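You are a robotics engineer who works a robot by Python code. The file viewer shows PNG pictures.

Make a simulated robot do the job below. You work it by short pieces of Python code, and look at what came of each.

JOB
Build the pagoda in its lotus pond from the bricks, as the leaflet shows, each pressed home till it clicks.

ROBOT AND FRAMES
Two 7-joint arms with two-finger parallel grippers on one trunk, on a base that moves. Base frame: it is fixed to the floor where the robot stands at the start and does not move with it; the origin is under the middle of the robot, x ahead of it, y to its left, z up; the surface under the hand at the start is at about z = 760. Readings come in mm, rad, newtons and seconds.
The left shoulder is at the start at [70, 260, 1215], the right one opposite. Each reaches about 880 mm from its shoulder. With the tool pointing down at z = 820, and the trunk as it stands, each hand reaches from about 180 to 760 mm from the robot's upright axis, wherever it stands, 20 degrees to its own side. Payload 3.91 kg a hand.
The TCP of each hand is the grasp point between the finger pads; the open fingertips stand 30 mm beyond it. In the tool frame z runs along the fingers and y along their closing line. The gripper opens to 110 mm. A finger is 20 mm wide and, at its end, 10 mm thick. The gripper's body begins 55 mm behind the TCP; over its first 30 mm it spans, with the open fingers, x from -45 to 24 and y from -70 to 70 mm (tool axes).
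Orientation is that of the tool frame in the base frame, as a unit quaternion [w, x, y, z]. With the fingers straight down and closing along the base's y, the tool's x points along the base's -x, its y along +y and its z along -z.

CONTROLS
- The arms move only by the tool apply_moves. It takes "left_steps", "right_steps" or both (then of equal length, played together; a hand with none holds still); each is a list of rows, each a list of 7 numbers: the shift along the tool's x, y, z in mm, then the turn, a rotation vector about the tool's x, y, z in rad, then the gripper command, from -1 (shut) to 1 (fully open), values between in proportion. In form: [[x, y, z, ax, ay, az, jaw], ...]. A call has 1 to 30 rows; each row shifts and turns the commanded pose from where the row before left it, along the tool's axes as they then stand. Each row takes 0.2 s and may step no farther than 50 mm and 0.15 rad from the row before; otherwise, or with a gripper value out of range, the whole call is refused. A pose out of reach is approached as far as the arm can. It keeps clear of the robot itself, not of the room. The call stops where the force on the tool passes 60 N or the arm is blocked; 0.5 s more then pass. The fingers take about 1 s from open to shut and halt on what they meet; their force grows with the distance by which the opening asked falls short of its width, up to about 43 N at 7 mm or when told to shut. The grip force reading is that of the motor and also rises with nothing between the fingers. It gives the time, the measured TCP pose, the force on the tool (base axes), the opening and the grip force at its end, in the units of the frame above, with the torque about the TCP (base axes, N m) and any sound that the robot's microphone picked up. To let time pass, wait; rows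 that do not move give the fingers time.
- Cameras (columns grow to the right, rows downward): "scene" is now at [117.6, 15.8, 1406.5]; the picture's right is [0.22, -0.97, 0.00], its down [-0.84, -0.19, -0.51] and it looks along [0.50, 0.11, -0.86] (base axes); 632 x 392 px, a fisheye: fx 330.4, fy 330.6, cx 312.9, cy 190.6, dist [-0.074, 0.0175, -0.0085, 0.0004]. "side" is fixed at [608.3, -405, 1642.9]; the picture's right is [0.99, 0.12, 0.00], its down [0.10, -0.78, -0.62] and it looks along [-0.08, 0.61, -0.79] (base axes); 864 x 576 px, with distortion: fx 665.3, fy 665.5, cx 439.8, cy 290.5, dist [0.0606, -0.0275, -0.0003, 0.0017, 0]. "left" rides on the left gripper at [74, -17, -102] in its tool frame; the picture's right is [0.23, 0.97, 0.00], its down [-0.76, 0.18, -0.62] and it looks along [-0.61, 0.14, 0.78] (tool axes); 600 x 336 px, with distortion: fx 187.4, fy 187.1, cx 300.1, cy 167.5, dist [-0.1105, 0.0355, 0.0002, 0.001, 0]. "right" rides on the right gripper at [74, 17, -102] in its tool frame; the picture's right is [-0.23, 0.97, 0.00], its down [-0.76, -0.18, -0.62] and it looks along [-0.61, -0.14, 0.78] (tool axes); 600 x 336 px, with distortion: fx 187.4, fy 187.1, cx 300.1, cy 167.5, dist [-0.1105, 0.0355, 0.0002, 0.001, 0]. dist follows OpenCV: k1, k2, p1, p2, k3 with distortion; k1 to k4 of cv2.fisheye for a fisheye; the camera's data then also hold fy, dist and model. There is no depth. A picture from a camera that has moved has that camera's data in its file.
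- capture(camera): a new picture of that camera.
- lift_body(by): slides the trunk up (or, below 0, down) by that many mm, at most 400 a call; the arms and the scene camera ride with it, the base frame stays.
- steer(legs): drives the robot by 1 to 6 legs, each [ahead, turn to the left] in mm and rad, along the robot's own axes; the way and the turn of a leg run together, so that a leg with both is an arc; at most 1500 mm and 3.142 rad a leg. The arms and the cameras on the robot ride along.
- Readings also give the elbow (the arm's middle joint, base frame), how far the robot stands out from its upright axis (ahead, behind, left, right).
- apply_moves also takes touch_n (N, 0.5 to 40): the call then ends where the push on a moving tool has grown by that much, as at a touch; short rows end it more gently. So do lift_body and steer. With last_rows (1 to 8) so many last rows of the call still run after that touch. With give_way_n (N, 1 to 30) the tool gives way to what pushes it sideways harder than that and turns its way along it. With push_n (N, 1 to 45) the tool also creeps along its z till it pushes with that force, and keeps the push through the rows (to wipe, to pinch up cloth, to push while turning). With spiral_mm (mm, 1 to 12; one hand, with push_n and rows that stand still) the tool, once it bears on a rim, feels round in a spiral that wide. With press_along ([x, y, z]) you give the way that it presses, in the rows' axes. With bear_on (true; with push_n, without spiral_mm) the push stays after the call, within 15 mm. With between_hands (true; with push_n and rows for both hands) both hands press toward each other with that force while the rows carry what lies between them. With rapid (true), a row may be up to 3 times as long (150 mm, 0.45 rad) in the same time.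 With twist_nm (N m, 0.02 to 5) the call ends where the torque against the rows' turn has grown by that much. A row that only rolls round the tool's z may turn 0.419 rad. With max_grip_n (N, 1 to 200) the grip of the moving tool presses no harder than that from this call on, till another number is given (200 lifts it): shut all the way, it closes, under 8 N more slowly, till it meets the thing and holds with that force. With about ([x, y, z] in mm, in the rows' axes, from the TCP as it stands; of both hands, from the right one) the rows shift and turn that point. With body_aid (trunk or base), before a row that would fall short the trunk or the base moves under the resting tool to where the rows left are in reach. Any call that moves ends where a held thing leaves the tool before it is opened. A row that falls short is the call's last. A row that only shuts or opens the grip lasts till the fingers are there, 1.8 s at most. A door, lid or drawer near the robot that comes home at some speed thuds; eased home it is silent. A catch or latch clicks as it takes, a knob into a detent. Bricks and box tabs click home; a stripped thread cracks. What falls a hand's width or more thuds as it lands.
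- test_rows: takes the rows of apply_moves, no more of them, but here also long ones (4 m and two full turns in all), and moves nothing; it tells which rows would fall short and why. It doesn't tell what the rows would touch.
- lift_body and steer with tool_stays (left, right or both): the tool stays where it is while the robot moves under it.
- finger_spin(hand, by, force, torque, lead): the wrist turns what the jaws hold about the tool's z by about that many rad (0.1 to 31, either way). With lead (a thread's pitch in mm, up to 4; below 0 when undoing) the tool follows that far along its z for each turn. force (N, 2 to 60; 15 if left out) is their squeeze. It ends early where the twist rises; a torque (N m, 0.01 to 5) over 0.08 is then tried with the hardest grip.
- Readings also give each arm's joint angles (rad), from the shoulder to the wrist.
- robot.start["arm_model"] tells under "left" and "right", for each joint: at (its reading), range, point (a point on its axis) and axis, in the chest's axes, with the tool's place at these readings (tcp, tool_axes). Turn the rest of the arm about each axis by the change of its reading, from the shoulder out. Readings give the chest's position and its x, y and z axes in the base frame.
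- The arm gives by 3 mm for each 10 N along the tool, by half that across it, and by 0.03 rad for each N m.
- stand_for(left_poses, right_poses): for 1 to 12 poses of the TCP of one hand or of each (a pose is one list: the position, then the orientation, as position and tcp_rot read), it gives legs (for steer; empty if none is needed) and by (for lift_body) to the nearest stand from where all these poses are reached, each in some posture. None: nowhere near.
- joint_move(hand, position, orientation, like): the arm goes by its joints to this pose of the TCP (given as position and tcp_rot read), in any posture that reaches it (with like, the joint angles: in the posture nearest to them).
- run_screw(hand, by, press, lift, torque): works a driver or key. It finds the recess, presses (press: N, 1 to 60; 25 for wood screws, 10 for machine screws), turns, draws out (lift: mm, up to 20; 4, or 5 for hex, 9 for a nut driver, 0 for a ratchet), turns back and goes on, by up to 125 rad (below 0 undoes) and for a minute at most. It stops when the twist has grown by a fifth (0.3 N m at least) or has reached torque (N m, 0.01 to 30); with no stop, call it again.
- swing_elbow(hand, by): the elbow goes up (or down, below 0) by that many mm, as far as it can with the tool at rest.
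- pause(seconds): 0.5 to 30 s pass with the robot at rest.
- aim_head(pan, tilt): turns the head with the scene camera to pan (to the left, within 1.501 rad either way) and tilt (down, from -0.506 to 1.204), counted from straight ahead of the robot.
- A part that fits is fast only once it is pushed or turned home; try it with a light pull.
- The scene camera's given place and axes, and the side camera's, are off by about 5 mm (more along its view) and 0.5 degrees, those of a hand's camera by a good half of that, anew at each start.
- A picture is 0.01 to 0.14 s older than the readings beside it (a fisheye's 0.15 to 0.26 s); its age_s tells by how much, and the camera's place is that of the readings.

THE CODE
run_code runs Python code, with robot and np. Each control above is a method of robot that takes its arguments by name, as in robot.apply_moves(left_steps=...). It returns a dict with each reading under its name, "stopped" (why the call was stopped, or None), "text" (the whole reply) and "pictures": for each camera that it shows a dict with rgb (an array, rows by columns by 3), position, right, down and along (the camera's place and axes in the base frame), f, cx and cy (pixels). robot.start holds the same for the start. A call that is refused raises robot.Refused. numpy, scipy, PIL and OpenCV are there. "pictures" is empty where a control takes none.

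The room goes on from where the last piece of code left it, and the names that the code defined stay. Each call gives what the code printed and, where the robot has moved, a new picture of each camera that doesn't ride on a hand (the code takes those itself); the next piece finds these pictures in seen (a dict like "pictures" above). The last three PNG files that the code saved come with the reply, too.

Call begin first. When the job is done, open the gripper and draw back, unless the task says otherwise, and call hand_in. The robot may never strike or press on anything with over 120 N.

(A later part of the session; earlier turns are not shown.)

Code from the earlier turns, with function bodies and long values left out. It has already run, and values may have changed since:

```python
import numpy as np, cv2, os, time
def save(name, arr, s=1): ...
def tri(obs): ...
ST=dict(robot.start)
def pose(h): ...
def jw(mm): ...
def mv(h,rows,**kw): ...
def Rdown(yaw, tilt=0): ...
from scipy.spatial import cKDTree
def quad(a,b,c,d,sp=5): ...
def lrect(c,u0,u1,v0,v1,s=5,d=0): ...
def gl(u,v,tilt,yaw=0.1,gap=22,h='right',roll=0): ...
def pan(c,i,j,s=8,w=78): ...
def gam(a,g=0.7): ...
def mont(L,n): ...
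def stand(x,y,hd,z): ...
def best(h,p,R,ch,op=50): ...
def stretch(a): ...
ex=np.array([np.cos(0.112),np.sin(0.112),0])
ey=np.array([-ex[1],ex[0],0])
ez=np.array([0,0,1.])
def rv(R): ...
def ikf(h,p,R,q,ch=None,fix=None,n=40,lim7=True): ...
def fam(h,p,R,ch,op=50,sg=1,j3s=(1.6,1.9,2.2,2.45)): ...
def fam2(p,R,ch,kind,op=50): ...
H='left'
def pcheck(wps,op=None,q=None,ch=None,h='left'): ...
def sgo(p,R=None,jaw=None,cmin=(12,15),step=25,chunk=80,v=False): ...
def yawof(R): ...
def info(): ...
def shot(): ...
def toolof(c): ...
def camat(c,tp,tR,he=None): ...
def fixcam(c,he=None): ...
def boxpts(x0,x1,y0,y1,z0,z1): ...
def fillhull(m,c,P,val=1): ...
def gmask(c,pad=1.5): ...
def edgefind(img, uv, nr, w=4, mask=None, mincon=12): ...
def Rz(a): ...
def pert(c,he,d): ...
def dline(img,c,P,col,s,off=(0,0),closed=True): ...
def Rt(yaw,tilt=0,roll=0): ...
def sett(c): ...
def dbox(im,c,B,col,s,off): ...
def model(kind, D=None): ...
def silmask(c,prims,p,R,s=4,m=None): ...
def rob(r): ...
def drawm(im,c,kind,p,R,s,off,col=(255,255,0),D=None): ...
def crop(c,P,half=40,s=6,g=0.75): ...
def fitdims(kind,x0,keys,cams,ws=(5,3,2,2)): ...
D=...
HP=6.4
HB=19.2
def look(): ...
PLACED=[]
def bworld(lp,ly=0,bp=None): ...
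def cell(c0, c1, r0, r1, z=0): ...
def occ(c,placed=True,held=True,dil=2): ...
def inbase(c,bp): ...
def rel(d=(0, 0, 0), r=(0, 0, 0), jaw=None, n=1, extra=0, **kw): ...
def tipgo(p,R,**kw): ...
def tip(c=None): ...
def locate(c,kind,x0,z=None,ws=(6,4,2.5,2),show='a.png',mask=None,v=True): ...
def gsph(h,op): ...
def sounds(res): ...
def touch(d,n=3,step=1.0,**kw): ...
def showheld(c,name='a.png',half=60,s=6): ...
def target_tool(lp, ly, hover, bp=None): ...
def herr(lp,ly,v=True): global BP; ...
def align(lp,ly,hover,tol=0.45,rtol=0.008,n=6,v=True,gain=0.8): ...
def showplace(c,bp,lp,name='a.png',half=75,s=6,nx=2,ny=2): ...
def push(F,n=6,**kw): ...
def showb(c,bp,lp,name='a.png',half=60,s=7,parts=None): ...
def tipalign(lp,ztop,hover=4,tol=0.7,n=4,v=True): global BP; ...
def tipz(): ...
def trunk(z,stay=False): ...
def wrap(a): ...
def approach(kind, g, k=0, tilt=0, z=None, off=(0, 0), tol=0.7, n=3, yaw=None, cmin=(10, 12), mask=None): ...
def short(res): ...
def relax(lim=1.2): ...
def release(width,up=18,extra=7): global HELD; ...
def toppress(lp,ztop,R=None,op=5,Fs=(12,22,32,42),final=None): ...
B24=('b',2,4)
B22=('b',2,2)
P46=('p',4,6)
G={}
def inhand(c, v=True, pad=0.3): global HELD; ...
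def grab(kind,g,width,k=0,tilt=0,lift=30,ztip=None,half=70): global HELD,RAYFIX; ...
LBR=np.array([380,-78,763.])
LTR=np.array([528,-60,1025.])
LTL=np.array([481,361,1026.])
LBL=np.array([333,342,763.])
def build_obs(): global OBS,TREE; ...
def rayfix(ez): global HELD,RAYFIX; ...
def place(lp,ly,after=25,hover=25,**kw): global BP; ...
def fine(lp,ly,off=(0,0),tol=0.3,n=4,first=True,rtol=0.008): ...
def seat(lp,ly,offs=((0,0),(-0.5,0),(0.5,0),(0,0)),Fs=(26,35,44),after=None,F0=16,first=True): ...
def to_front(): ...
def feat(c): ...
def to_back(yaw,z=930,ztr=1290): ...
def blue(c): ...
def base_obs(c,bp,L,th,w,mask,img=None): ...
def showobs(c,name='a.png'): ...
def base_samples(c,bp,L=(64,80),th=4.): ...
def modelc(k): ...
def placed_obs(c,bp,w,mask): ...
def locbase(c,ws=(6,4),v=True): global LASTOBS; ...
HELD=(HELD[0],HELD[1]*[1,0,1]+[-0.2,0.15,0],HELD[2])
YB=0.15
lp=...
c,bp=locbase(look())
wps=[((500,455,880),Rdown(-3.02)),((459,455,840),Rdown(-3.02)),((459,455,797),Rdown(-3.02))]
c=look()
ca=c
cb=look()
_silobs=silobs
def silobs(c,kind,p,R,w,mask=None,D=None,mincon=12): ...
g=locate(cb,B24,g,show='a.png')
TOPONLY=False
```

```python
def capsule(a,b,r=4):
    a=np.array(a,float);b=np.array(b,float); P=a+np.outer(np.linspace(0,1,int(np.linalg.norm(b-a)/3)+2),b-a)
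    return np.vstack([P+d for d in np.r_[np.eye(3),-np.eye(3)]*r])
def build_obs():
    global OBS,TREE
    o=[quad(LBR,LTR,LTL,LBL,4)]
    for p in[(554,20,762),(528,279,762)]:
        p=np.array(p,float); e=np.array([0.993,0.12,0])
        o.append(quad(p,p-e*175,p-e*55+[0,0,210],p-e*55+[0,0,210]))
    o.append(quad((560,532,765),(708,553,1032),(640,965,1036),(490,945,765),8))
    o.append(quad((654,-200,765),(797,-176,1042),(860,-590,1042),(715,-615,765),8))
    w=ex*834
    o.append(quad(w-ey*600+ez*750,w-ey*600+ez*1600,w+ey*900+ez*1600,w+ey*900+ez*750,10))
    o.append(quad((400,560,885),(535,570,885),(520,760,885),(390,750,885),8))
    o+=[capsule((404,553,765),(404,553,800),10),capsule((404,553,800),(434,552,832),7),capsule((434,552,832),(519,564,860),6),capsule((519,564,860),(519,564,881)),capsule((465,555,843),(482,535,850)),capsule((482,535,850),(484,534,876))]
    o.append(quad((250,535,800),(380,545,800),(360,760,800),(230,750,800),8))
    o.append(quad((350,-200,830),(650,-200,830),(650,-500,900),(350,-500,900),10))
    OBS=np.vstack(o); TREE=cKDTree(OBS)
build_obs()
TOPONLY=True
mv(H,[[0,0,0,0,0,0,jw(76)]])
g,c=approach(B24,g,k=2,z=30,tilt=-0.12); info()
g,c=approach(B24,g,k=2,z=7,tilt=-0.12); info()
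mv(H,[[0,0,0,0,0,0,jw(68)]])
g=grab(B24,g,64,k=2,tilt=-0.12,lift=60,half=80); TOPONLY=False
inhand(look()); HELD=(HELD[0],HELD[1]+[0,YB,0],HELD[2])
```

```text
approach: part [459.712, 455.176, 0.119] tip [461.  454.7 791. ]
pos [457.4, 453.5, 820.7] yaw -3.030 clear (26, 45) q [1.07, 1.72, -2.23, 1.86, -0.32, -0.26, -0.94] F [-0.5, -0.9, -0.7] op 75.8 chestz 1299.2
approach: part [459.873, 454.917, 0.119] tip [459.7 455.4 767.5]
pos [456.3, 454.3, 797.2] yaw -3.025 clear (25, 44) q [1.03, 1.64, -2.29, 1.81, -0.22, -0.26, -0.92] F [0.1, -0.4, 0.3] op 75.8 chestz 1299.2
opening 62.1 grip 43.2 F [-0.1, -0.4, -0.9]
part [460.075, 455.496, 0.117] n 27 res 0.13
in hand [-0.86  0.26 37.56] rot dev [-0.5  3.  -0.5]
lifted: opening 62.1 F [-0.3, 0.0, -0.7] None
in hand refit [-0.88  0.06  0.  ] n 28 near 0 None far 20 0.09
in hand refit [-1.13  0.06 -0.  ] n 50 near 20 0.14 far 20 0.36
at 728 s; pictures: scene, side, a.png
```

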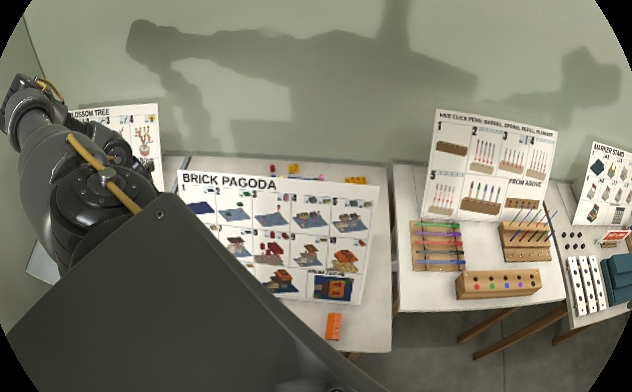

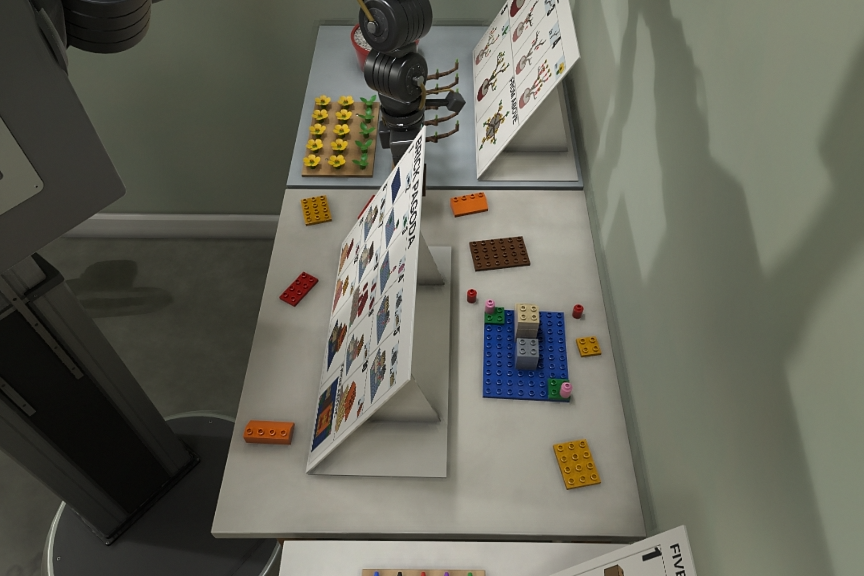

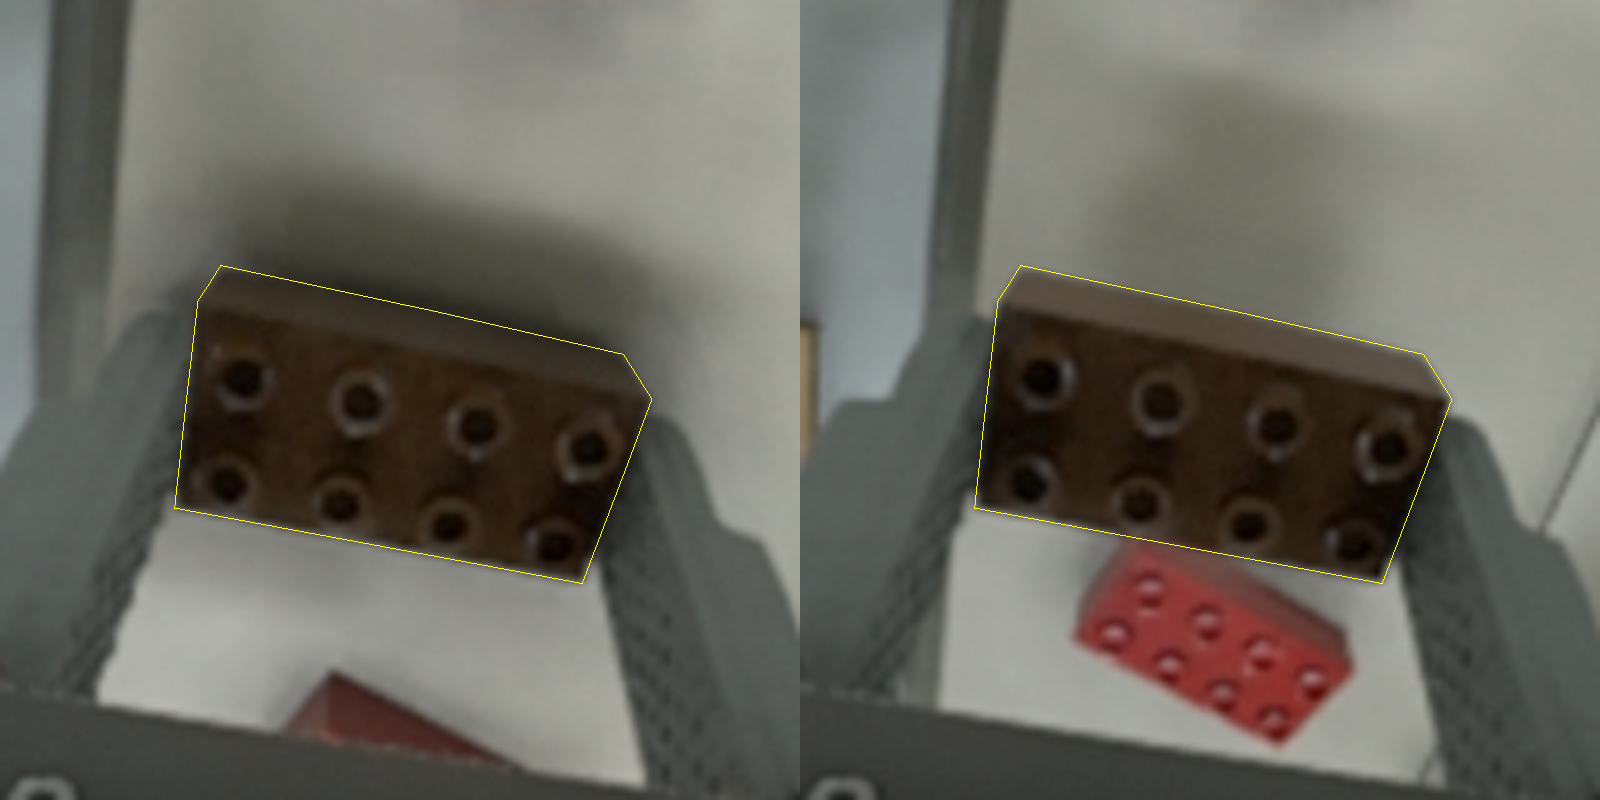

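```python
sgo((455,452,900),Rdown(-3.02,-0.12)); sgo((610,440,910),Rdown(-3.02,-0.05)); sgo((660,270,910),Rdown(-3.8,-0.12)); sgo((670,150,910),Rdown(-4.63,-0.12),v=True)
lp=cell(5,6,2,5,2*HB); ly=-np.pi/2
ck=place(lp,ly,after=28,hover=30)
```

```text
pos [668.6, 150.6, 907.6] yaw 1.656 clear (78, 85) q [1.3, 1.09, -1.61, 1.56, -1.18, -0.06, -2.07] F [0.3, 0.4, 0.3] op 62.1 chestz 1294.9
pos [672.1, 149.8, 871.3] yaw 1.643 clear (75, 80) q [1.24, 1.05, -1.62, 1.47, -1.11, -0.07, -2.13] F [-0.2, 0.6, -0.5] op 62.1 chestz 1293.5
base [670.45 162.11] yaw 0.0690 dz 0.00 n [8, 13, 3, 17] 87 res 0.19 0.27 sd [0.14 0.14]
base [670.47 162.12] yaw 0.0688 dz -0.01 n [8, 13, 3, 17] 86 res 0.20 0.25 sd [0.14 0.14]
   err [ 1.05  0.53 30.43] rot mrad [1.1 0.6 2.2]
   touch err [-0.09  0.02  2.99] tool [-0.02  0.09] [1.8 0.5 2.3]
try (0, 0) F [-1.6, 1.7, 16.6] T [0.06, 0.02, 0.0] ['heard: click']  err [-0.14  0.01 -0.51] tool [-0.02  0.14] [ 1.5 -5.1  4.4]
after F [-0.6, 2.8, 27.5] T [0.1, 0.11, 0.0] []  err [-0.12 -0.01 -0.54] tool [0.   0.12]
at 747 s; pictures: scene, side, b.png, a.png
```

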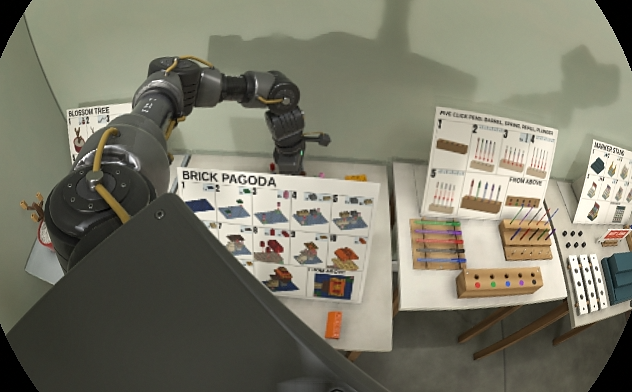

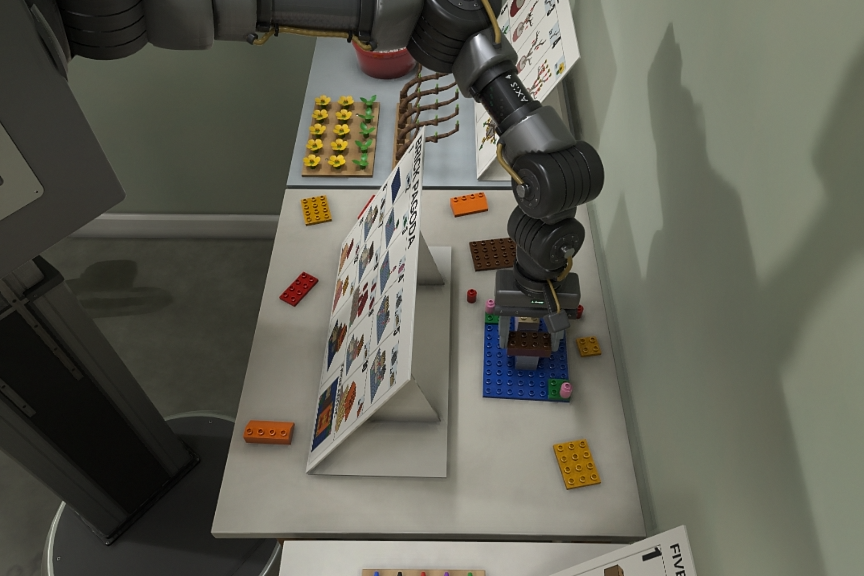

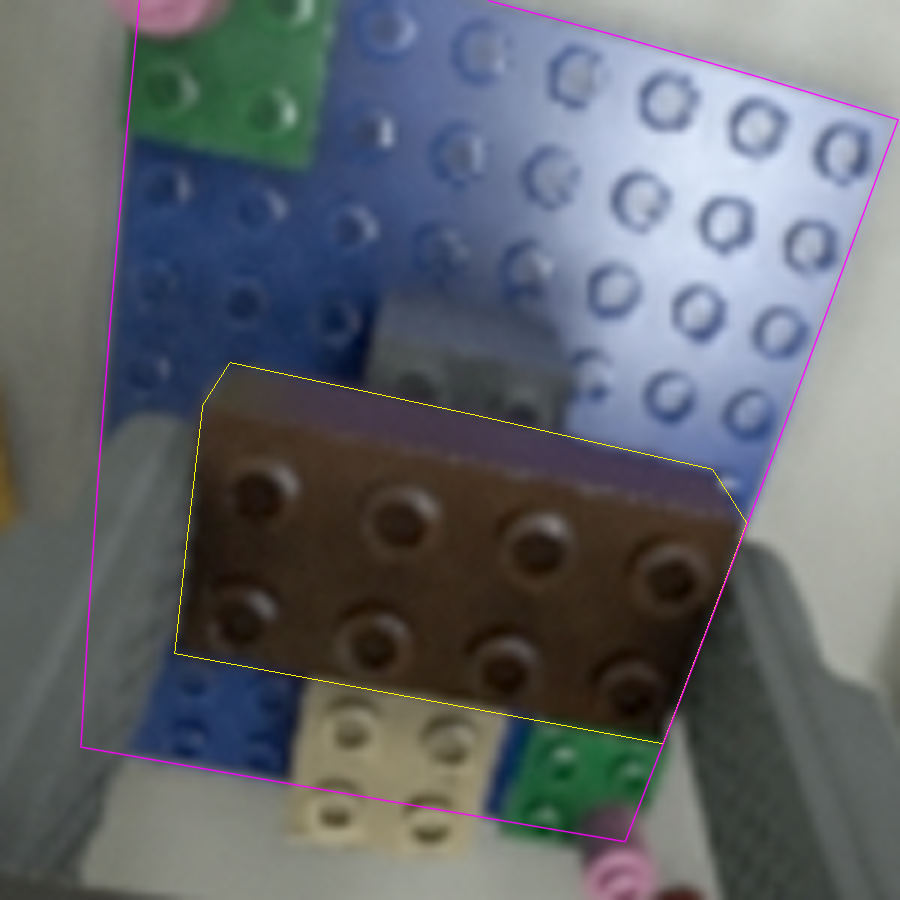

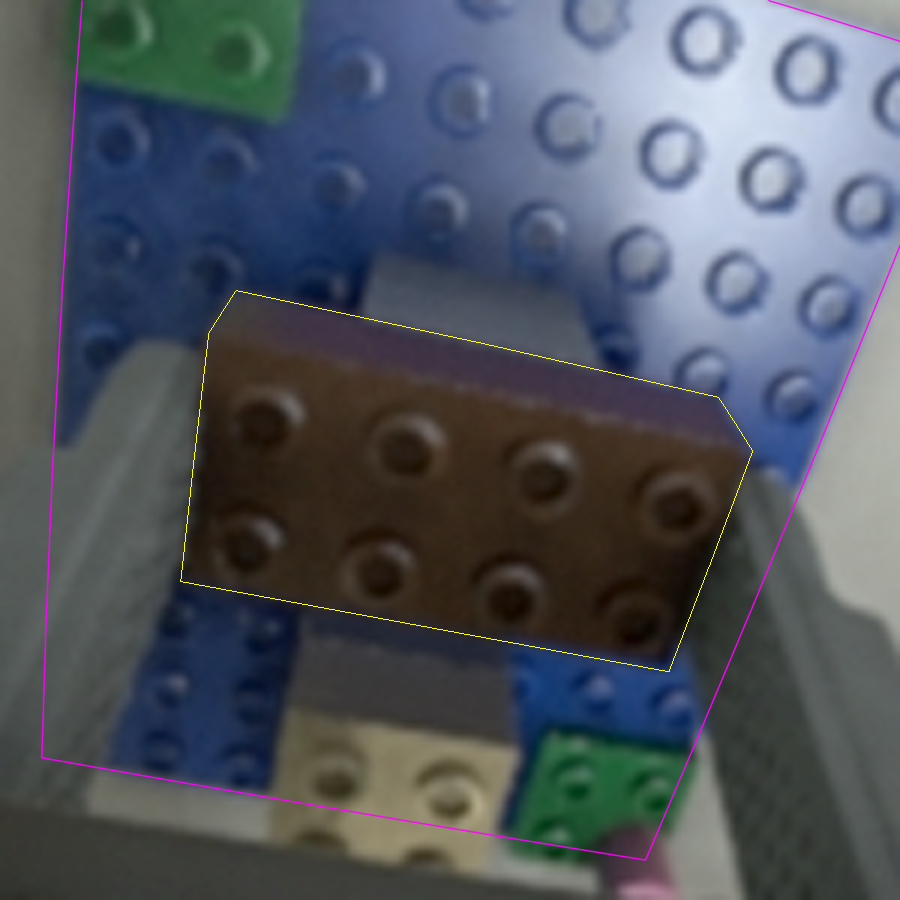

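```python
release(64,up=30); PLACED.append(('brown24',B24,lp,ly))
info()
print(PLACED)
import inspect
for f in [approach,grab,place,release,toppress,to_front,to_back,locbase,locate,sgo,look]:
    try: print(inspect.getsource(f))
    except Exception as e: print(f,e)
```

```text
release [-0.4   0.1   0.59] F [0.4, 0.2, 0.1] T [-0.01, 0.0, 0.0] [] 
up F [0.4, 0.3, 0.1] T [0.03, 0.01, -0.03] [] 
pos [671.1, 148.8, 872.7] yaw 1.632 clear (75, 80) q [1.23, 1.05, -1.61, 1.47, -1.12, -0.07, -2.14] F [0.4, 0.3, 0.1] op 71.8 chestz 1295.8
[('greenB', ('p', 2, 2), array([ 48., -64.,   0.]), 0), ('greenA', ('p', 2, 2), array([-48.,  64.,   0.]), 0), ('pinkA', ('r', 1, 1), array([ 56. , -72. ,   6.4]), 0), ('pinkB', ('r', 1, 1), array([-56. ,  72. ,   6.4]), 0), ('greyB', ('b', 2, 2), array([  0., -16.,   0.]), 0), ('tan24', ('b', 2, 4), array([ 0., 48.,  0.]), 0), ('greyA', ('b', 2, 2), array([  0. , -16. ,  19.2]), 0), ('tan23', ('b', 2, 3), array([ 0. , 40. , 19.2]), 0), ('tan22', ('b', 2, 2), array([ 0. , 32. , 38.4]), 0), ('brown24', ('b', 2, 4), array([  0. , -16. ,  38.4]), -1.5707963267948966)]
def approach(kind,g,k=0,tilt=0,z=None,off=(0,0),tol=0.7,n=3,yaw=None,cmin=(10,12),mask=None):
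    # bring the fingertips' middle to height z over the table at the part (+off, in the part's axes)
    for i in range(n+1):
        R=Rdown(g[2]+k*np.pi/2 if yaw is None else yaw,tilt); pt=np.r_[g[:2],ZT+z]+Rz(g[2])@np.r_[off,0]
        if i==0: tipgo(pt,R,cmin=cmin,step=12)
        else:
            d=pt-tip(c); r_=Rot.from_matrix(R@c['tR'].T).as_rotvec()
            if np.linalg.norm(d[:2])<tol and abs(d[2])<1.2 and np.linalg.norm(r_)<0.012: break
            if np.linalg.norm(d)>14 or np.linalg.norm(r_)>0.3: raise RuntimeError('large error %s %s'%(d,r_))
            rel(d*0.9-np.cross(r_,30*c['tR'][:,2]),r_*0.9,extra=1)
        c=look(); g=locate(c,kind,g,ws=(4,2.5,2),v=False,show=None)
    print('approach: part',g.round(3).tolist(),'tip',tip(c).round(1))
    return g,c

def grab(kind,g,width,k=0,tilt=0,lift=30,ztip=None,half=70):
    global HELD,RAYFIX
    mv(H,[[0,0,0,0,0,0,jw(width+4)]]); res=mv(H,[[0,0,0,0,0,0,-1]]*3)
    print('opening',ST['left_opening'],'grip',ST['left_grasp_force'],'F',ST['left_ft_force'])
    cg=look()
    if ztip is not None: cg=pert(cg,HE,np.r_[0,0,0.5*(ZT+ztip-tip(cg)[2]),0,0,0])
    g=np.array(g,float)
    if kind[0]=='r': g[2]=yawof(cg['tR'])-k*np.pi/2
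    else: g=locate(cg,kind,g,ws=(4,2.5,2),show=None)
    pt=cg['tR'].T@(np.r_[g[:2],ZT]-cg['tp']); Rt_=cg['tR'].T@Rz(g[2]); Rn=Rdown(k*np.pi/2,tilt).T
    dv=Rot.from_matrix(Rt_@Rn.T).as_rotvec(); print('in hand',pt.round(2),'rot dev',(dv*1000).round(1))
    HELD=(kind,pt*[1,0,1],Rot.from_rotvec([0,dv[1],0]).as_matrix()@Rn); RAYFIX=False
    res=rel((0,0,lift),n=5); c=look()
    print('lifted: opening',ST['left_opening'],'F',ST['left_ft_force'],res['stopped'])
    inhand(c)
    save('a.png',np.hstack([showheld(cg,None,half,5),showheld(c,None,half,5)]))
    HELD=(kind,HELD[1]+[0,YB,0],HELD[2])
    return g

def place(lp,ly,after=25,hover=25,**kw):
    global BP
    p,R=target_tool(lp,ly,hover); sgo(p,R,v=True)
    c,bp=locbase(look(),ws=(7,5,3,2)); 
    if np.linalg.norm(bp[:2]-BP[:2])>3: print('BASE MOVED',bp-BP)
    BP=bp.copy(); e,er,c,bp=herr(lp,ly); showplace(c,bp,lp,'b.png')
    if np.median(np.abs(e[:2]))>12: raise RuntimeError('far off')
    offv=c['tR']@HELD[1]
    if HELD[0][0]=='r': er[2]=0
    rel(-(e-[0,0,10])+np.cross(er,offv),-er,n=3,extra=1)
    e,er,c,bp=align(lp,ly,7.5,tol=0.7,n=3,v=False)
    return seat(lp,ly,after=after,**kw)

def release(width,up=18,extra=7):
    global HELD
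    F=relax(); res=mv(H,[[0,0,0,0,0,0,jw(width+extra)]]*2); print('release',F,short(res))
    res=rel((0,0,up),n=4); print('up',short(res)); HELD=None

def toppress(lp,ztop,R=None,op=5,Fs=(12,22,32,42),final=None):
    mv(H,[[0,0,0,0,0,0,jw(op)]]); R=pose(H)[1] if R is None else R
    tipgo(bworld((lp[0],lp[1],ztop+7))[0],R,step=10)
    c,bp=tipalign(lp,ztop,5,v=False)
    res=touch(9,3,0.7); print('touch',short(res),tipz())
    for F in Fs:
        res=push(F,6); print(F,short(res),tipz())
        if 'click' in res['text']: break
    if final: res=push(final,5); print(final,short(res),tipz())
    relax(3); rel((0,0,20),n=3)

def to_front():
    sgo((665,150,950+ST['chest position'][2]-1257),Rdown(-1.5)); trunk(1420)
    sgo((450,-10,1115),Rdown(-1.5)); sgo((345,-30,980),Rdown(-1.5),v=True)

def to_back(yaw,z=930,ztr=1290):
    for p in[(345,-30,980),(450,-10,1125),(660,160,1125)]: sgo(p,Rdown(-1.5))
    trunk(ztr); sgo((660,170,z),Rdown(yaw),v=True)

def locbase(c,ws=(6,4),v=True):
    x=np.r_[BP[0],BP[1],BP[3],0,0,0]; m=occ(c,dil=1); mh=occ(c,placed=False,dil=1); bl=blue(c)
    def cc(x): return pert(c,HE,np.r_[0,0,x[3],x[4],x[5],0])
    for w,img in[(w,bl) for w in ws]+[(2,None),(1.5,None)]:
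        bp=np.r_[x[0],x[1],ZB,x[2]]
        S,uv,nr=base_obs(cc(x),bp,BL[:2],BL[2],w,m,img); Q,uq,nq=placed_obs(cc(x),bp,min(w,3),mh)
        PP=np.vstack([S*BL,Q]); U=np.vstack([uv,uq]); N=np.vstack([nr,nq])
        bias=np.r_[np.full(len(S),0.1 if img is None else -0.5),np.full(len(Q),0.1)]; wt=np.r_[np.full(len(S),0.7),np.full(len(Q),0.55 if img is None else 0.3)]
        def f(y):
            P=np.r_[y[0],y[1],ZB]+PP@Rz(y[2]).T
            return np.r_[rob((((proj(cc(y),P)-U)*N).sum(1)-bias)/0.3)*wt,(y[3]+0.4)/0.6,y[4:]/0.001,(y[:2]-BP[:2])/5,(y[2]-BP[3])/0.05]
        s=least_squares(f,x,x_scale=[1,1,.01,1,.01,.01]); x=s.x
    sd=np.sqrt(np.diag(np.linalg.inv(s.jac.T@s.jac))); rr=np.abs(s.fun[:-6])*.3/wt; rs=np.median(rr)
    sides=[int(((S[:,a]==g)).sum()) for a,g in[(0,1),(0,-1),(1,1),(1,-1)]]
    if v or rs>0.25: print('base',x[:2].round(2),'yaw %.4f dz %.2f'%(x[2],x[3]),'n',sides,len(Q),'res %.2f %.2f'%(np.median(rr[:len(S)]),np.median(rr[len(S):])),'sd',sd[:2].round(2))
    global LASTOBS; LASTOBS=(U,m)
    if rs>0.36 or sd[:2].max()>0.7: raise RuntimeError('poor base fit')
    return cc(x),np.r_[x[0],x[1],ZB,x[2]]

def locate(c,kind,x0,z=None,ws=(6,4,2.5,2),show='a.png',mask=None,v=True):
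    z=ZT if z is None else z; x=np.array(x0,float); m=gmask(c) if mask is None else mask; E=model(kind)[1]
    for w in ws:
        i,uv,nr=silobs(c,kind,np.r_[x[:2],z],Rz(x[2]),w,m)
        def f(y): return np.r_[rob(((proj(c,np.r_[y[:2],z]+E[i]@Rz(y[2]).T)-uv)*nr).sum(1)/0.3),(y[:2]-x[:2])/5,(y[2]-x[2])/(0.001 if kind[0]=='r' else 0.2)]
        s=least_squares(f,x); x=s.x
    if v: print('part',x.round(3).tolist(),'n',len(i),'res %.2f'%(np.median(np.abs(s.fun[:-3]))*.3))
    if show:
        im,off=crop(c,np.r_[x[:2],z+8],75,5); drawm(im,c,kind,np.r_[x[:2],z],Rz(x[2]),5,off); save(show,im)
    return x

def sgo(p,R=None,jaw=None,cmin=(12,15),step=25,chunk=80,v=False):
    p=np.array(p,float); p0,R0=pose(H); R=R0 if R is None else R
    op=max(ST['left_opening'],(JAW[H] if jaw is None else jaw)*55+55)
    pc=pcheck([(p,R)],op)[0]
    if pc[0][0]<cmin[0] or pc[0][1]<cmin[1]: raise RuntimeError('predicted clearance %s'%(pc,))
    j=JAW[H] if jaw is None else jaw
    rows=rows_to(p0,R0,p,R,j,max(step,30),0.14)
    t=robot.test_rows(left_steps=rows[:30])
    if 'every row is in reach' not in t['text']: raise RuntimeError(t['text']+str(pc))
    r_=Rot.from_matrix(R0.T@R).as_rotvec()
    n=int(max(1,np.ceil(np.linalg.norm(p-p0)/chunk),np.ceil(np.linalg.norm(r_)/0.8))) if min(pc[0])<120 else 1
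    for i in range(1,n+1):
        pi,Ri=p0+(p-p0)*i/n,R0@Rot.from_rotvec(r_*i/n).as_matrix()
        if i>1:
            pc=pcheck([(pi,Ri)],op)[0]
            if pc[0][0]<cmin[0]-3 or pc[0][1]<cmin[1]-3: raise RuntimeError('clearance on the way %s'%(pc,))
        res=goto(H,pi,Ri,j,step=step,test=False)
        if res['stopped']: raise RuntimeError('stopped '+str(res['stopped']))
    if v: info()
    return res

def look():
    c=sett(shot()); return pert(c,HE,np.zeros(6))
at 755 s; pictures: scene, side
```

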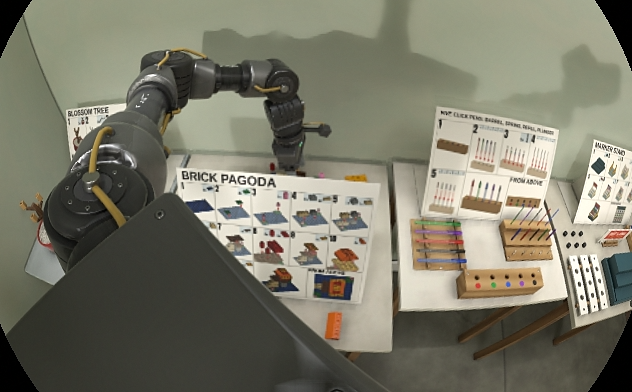

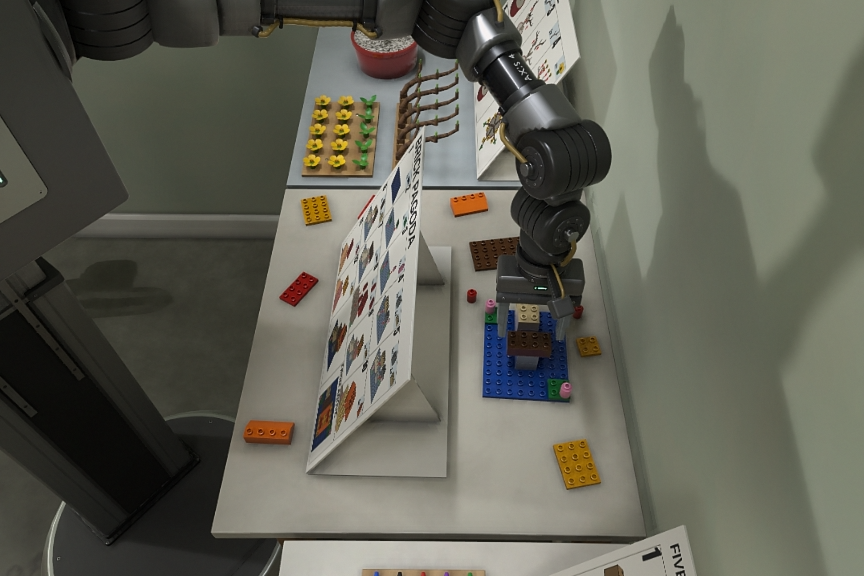

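```python
sgo((670,170,925),Rdown(-4.3),jaw=jw(84),v=True)
sgo((625,350,880),Rdown(-2.865),v=True)
c=look(); TOPONLY=True
g=locate(c,P46,G['brownplate'],show='a.png')
save('b.png',gam(c['rgb']),2)
```

```text
pos [671.6, 169.2, 923.4] yaw 1.987 clear (76, 77) q [1.33, 1.06, -1.59, 1.52, -1.33, -0.1, -1.74] F [0.6, 0.2, 0.8] op 84.5 chestz 1299.8
pos [625.4, 348.8, 880.0] yaw -2.867 clear (66, 96) q [1.09, 1.42, -1.57, 1.56, -1.1, -0.07, -0.63] F [0.2, 0.3, 0.0] op 84.5 chestz 1297.7
part [616.815, 359.758, -1.296] n 75 res 0.21
at 760 s; pictures: scene, side, a.png, b.png
```

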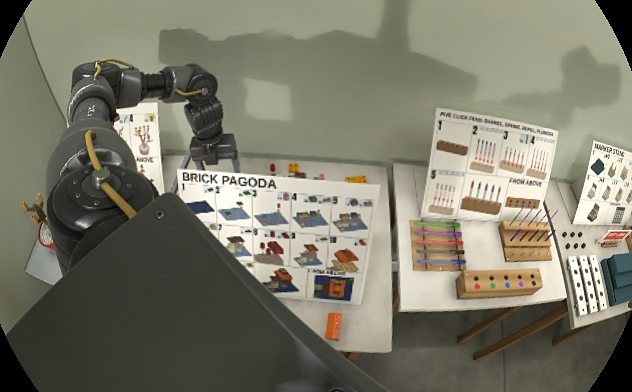

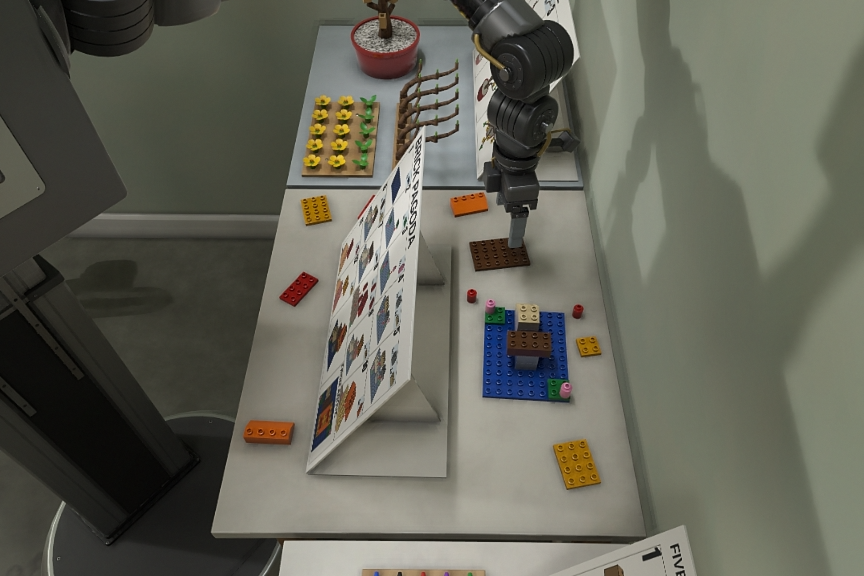

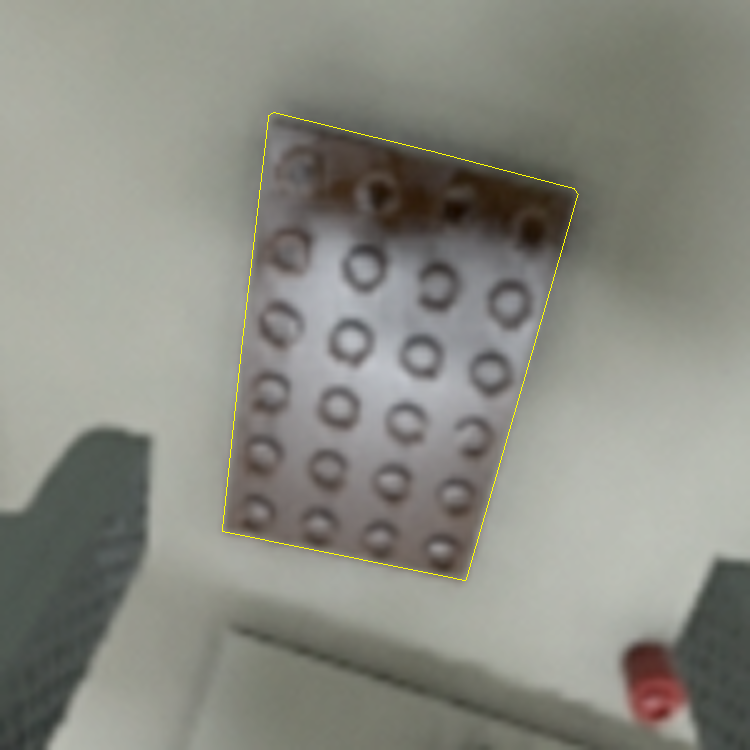

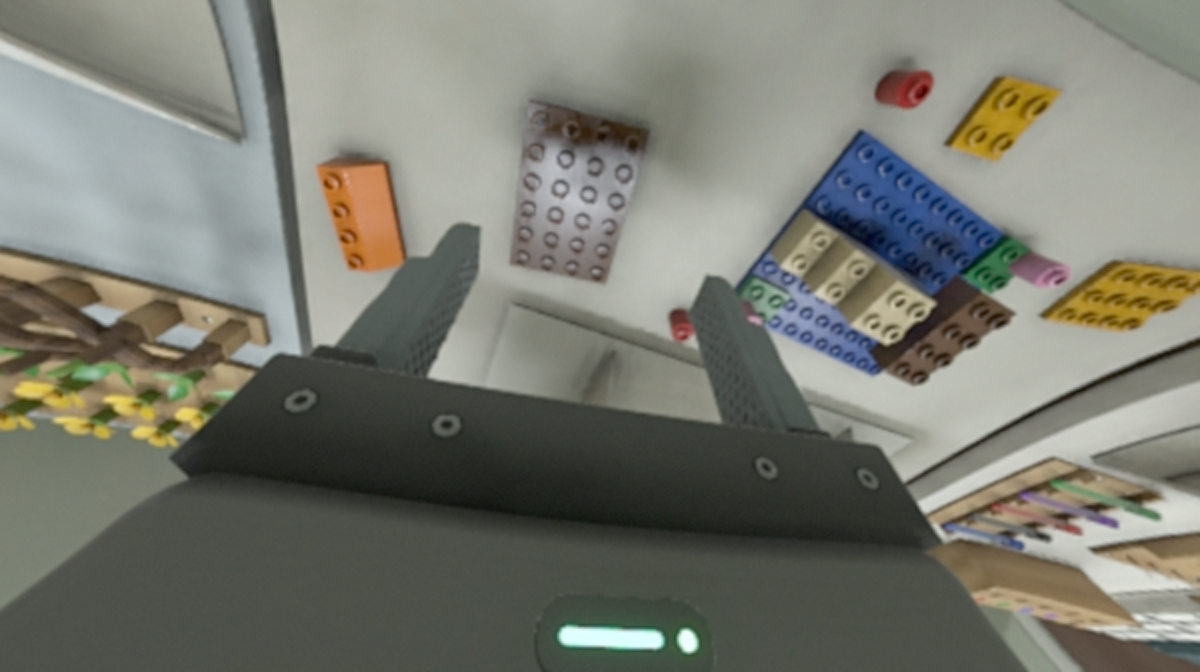

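```python
g,c=approach(P46,g,k=-1,z=22)
mv(H,[[0,0,0,0,0,0,jw(76)]]*2)
g,c=approach(P46,g,k=-1,z=5)
g=locate(c,P46,g,show='a.png')
res=touch(8,3); print(short(res)); c=look(); print('tip',tip(c))
F=relax(0.8); c=look(); print(F,'tip',tip(c))
```

```text
approach: part [616.889, 360.463, -1.298] tip [616.4 361.  781.2]
approach: part [616.786, 360.552, -1.299] tip [617.2 360.  764.6]
part [616.808, 360.558, -1.299] n 87 res 0.17
F [-0.2, -0.4, -0.1] T [0.0, -0.01, -0.04] [] stopped in row 7 (left hand): the force on the tool changed by as much as was asked; the c
tip [616.63 361.34 759.54]
[-0.15  0.21  0.5 ] tip [616.64 360.84 759.54]
at 768 s; pictures: scene, side, a.png
```

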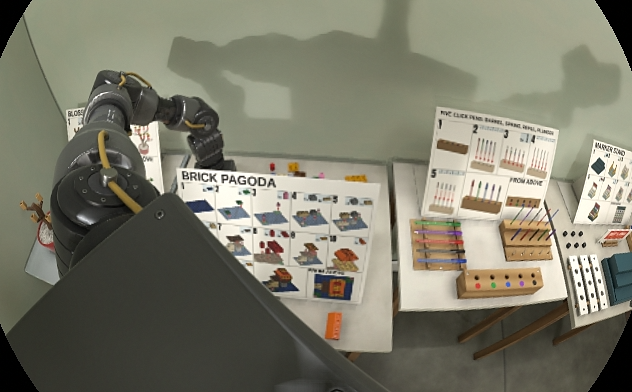

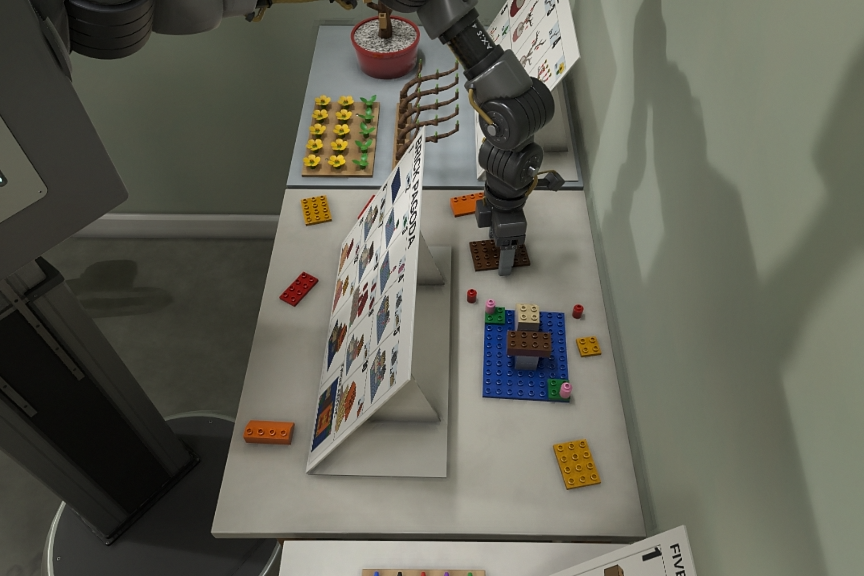

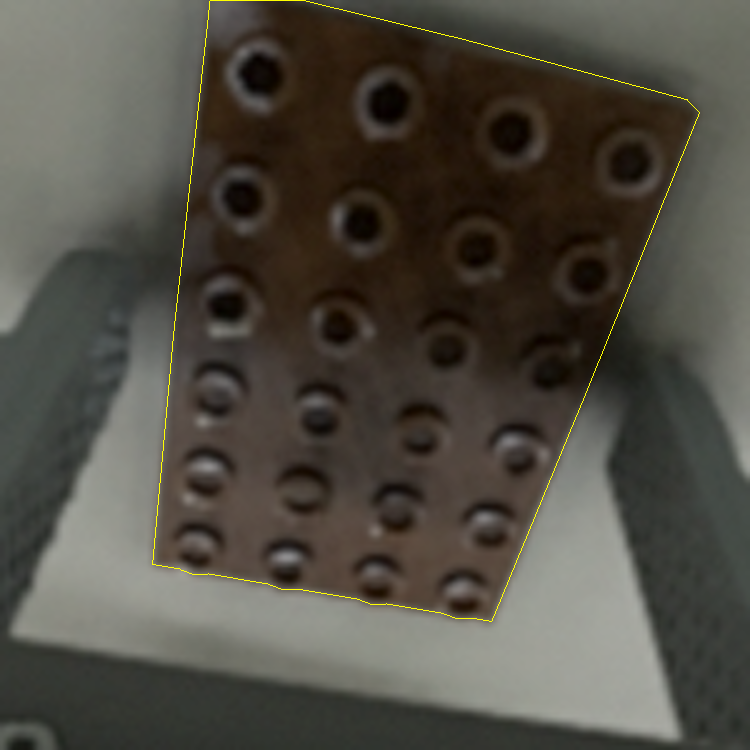

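```python
z0=ST['left_position'][2] if 'left_position' in ST else pose(H)[0][2]
rel((0,0,1.6),extra=1); z1=pose(H)[0][2]; print(z1-z0, tip(look()))
g=grab(P46,g,64,k=-1,lift=40,ztip=z1-z0,half=90)
print(HELD)
```

```text
1.3000000000000682 [616.21 361.   760.36]
opening 62.6 grip 42.9 F [-0.2, 0.7, -0.2]
part [616.588, 360.829, -1.303] n 55 res 0.22
in hand [ 0.49 -0.1  31.96] rot dev [-0.5  5.7  4.6]
lifted: opening 62.6 F [-0.3, -0.1, 0.7] None
in hand refit [ 1.21 -0.07  0.  ] n 59 near 0 None far 26 0.08
(('p', 4, 6), array([ 1.21,  0.15, 31.96]), array([[-0.  ,  1.  , -0.01],
       [ 1.  ,  0.  ,  0.  ],
       [ 0.  , -0.01, -1.  ]]))
at 771 s; pictures: scene, side, a.png
```

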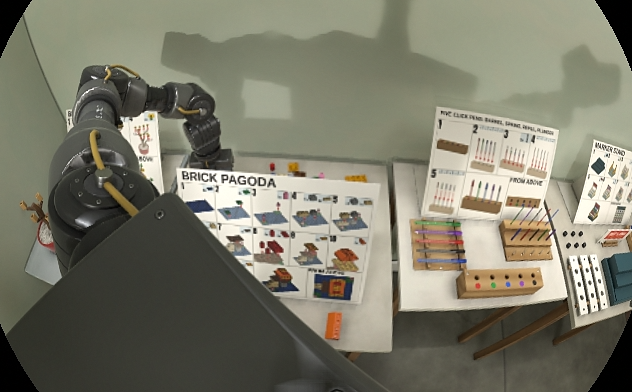

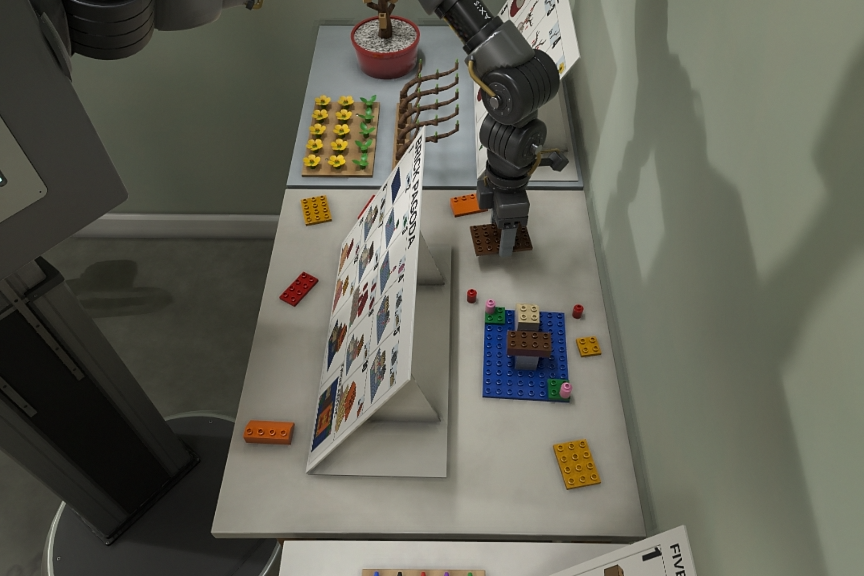

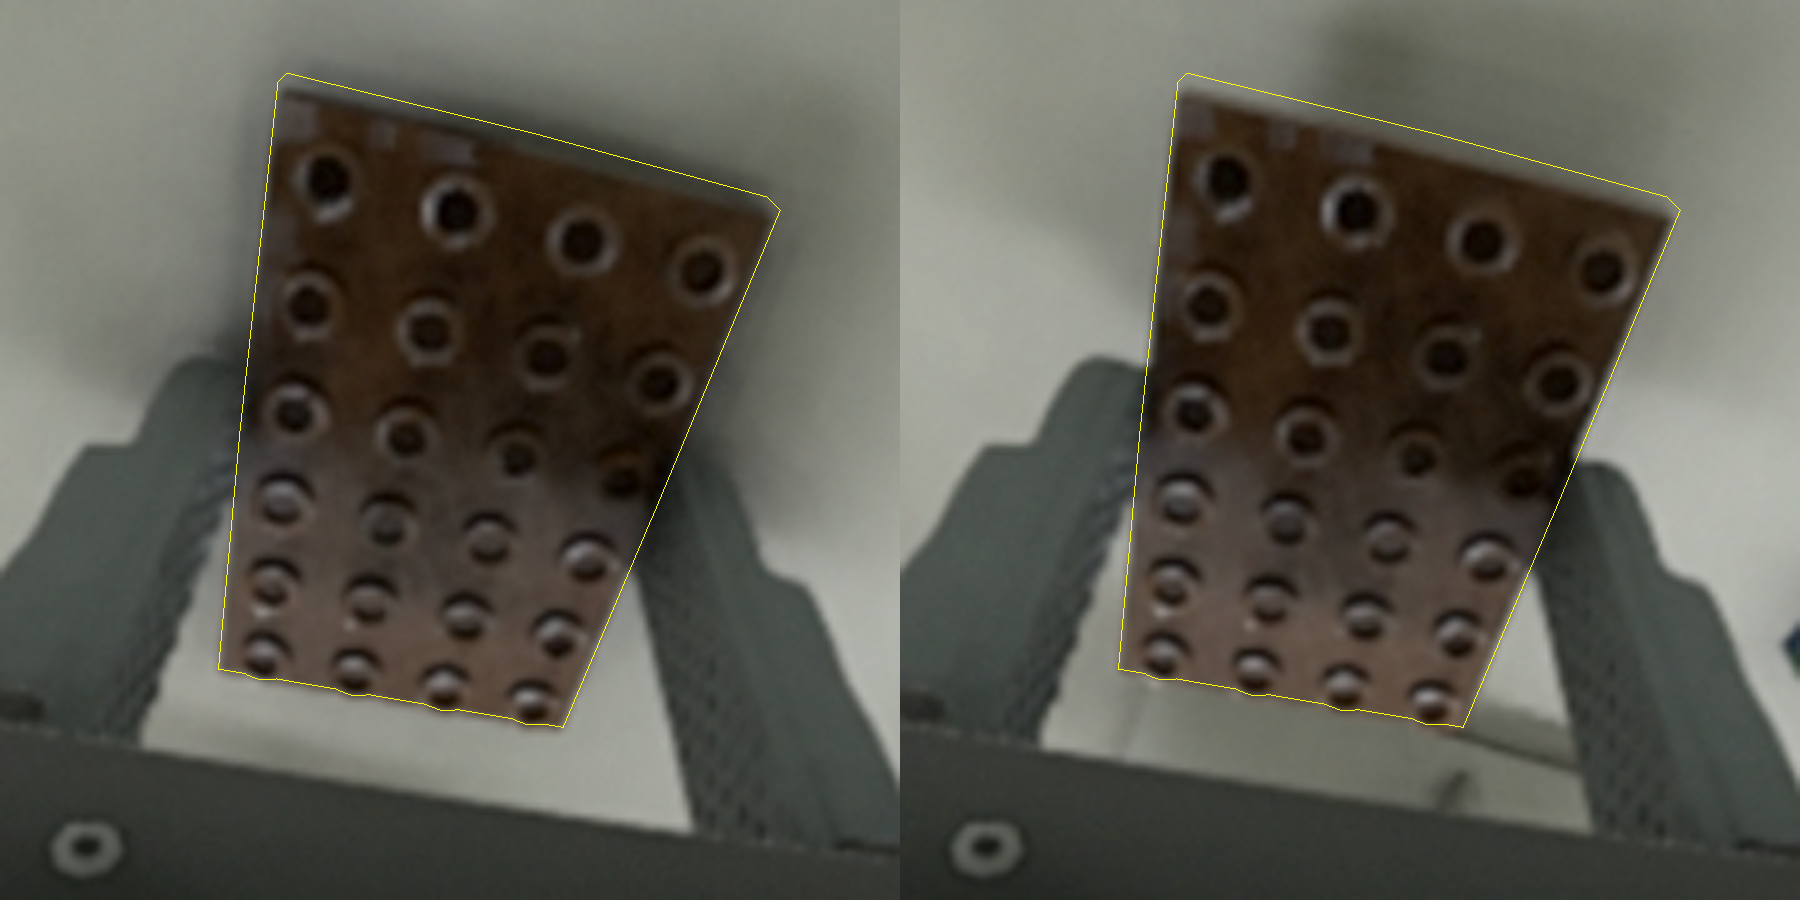

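```python
c=look(); ct=camat(c,np.zeros(3),np.eye(3))
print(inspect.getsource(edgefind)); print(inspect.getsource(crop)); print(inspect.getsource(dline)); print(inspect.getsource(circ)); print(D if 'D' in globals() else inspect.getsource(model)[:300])
```

```text
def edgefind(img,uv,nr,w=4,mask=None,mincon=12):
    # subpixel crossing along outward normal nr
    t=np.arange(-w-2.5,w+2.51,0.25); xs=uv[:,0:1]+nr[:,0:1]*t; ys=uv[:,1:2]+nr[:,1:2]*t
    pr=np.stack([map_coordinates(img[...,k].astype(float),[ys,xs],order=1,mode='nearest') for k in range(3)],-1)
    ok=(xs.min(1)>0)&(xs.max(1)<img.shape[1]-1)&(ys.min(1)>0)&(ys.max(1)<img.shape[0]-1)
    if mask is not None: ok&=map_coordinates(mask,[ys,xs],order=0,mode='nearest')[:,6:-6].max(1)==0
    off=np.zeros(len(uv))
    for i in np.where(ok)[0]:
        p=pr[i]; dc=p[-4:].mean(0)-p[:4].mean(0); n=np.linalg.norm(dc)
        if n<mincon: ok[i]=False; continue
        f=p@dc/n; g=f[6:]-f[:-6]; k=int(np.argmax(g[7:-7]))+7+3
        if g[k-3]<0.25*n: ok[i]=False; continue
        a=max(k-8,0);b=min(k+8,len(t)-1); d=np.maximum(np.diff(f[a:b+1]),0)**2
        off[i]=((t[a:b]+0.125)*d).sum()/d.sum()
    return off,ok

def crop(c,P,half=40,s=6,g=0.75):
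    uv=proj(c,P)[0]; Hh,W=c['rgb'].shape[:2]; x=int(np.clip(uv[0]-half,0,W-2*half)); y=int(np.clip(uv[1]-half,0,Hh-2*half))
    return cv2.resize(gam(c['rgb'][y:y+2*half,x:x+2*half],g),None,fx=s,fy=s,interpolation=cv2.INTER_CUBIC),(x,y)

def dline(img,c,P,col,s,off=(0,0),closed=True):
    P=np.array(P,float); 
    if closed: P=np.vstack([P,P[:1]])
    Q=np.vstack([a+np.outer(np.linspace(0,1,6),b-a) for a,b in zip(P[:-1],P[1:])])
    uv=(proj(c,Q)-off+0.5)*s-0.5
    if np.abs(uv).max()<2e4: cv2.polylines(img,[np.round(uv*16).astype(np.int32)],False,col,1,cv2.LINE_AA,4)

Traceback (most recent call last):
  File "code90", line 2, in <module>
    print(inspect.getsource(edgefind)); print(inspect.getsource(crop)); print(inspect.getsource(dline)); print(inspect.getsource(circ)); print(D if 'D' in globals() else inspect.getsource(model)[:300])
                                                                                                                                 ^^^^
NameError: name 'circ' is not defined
at 771 s; pictures: none, as the robot has not moved
```

```python
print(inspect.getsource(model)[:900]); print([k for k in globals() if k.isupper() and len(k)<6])
def wire(im,c,kind,p,R,s,off,rs=4.8,hs=3.4,col=(0,255,255)):
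    t,nx,ny=kind; hx,hy=8*nx-0.1,8*ny-0.1; Hh=HP if t=='p' else HB
    dline(im,c,p+np.array([(hx,hy,Hh),(hx,-hy,Hh),(-hx,-hy,Hh),(-hx,hy,Hh)])@R.T,col,s,off)
    a=np.linspace(0,2*np.pi,16,endpoint=False)
    for i in range(nx):
        for j in range(ny):
            dline(im,c,p+np.c_[16*i-8*(nx-1)+rs*np.cos(a),16*j-8*(ny-1)+rs*np.sin(a),np.full(16,Hh+hs)]@R.T,col,s,off)
im,off=crop(ct,HELD[1]+[10,0,0],85,10,g=0.55); wire(im,ct,P46,HELD[1],HELD[2],10,off); save('a.png',im)
```

```text
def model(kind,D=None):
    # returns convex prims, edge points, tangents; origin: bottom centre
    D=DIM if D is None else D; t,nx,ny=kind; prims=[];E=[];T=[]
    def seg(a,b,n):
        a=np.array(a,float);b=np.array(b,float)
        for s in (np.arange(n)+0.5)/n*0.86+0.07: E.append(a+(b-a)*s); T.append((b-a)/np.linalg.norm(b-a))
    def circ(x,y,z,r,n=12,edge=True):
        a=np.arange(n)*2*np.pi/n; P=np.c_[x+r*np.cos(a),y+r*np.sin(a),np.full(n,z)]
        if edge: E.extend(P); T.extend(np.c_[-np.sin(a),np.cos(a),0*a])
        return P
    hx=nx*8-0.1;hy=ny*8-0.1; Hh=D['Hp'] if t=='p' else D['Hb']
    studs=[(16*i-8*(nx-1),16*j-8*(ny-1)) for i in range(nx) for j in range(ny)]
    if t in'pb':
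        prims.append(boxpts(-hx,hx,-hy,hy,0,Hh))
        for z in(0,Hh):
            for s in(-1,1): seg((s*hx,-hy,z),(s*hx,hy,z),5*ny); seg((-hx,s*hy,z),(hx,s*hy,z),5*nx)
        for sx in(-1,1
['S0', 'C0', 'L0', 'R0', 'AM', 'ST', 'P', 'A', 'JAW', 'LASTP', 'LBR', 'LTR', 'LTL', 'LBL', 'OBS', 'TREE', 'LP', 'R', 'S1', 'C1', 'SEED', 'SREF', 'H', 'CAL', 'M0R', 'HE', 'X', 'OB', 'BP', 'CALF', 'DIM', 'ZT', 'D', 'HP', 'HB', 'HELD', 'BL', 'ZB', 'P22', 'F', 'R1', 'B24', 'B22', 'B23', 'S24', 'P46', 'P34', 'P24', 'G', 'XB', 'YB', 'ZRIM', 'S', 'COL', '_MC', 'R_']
at 771 s; pictures: a.png
```

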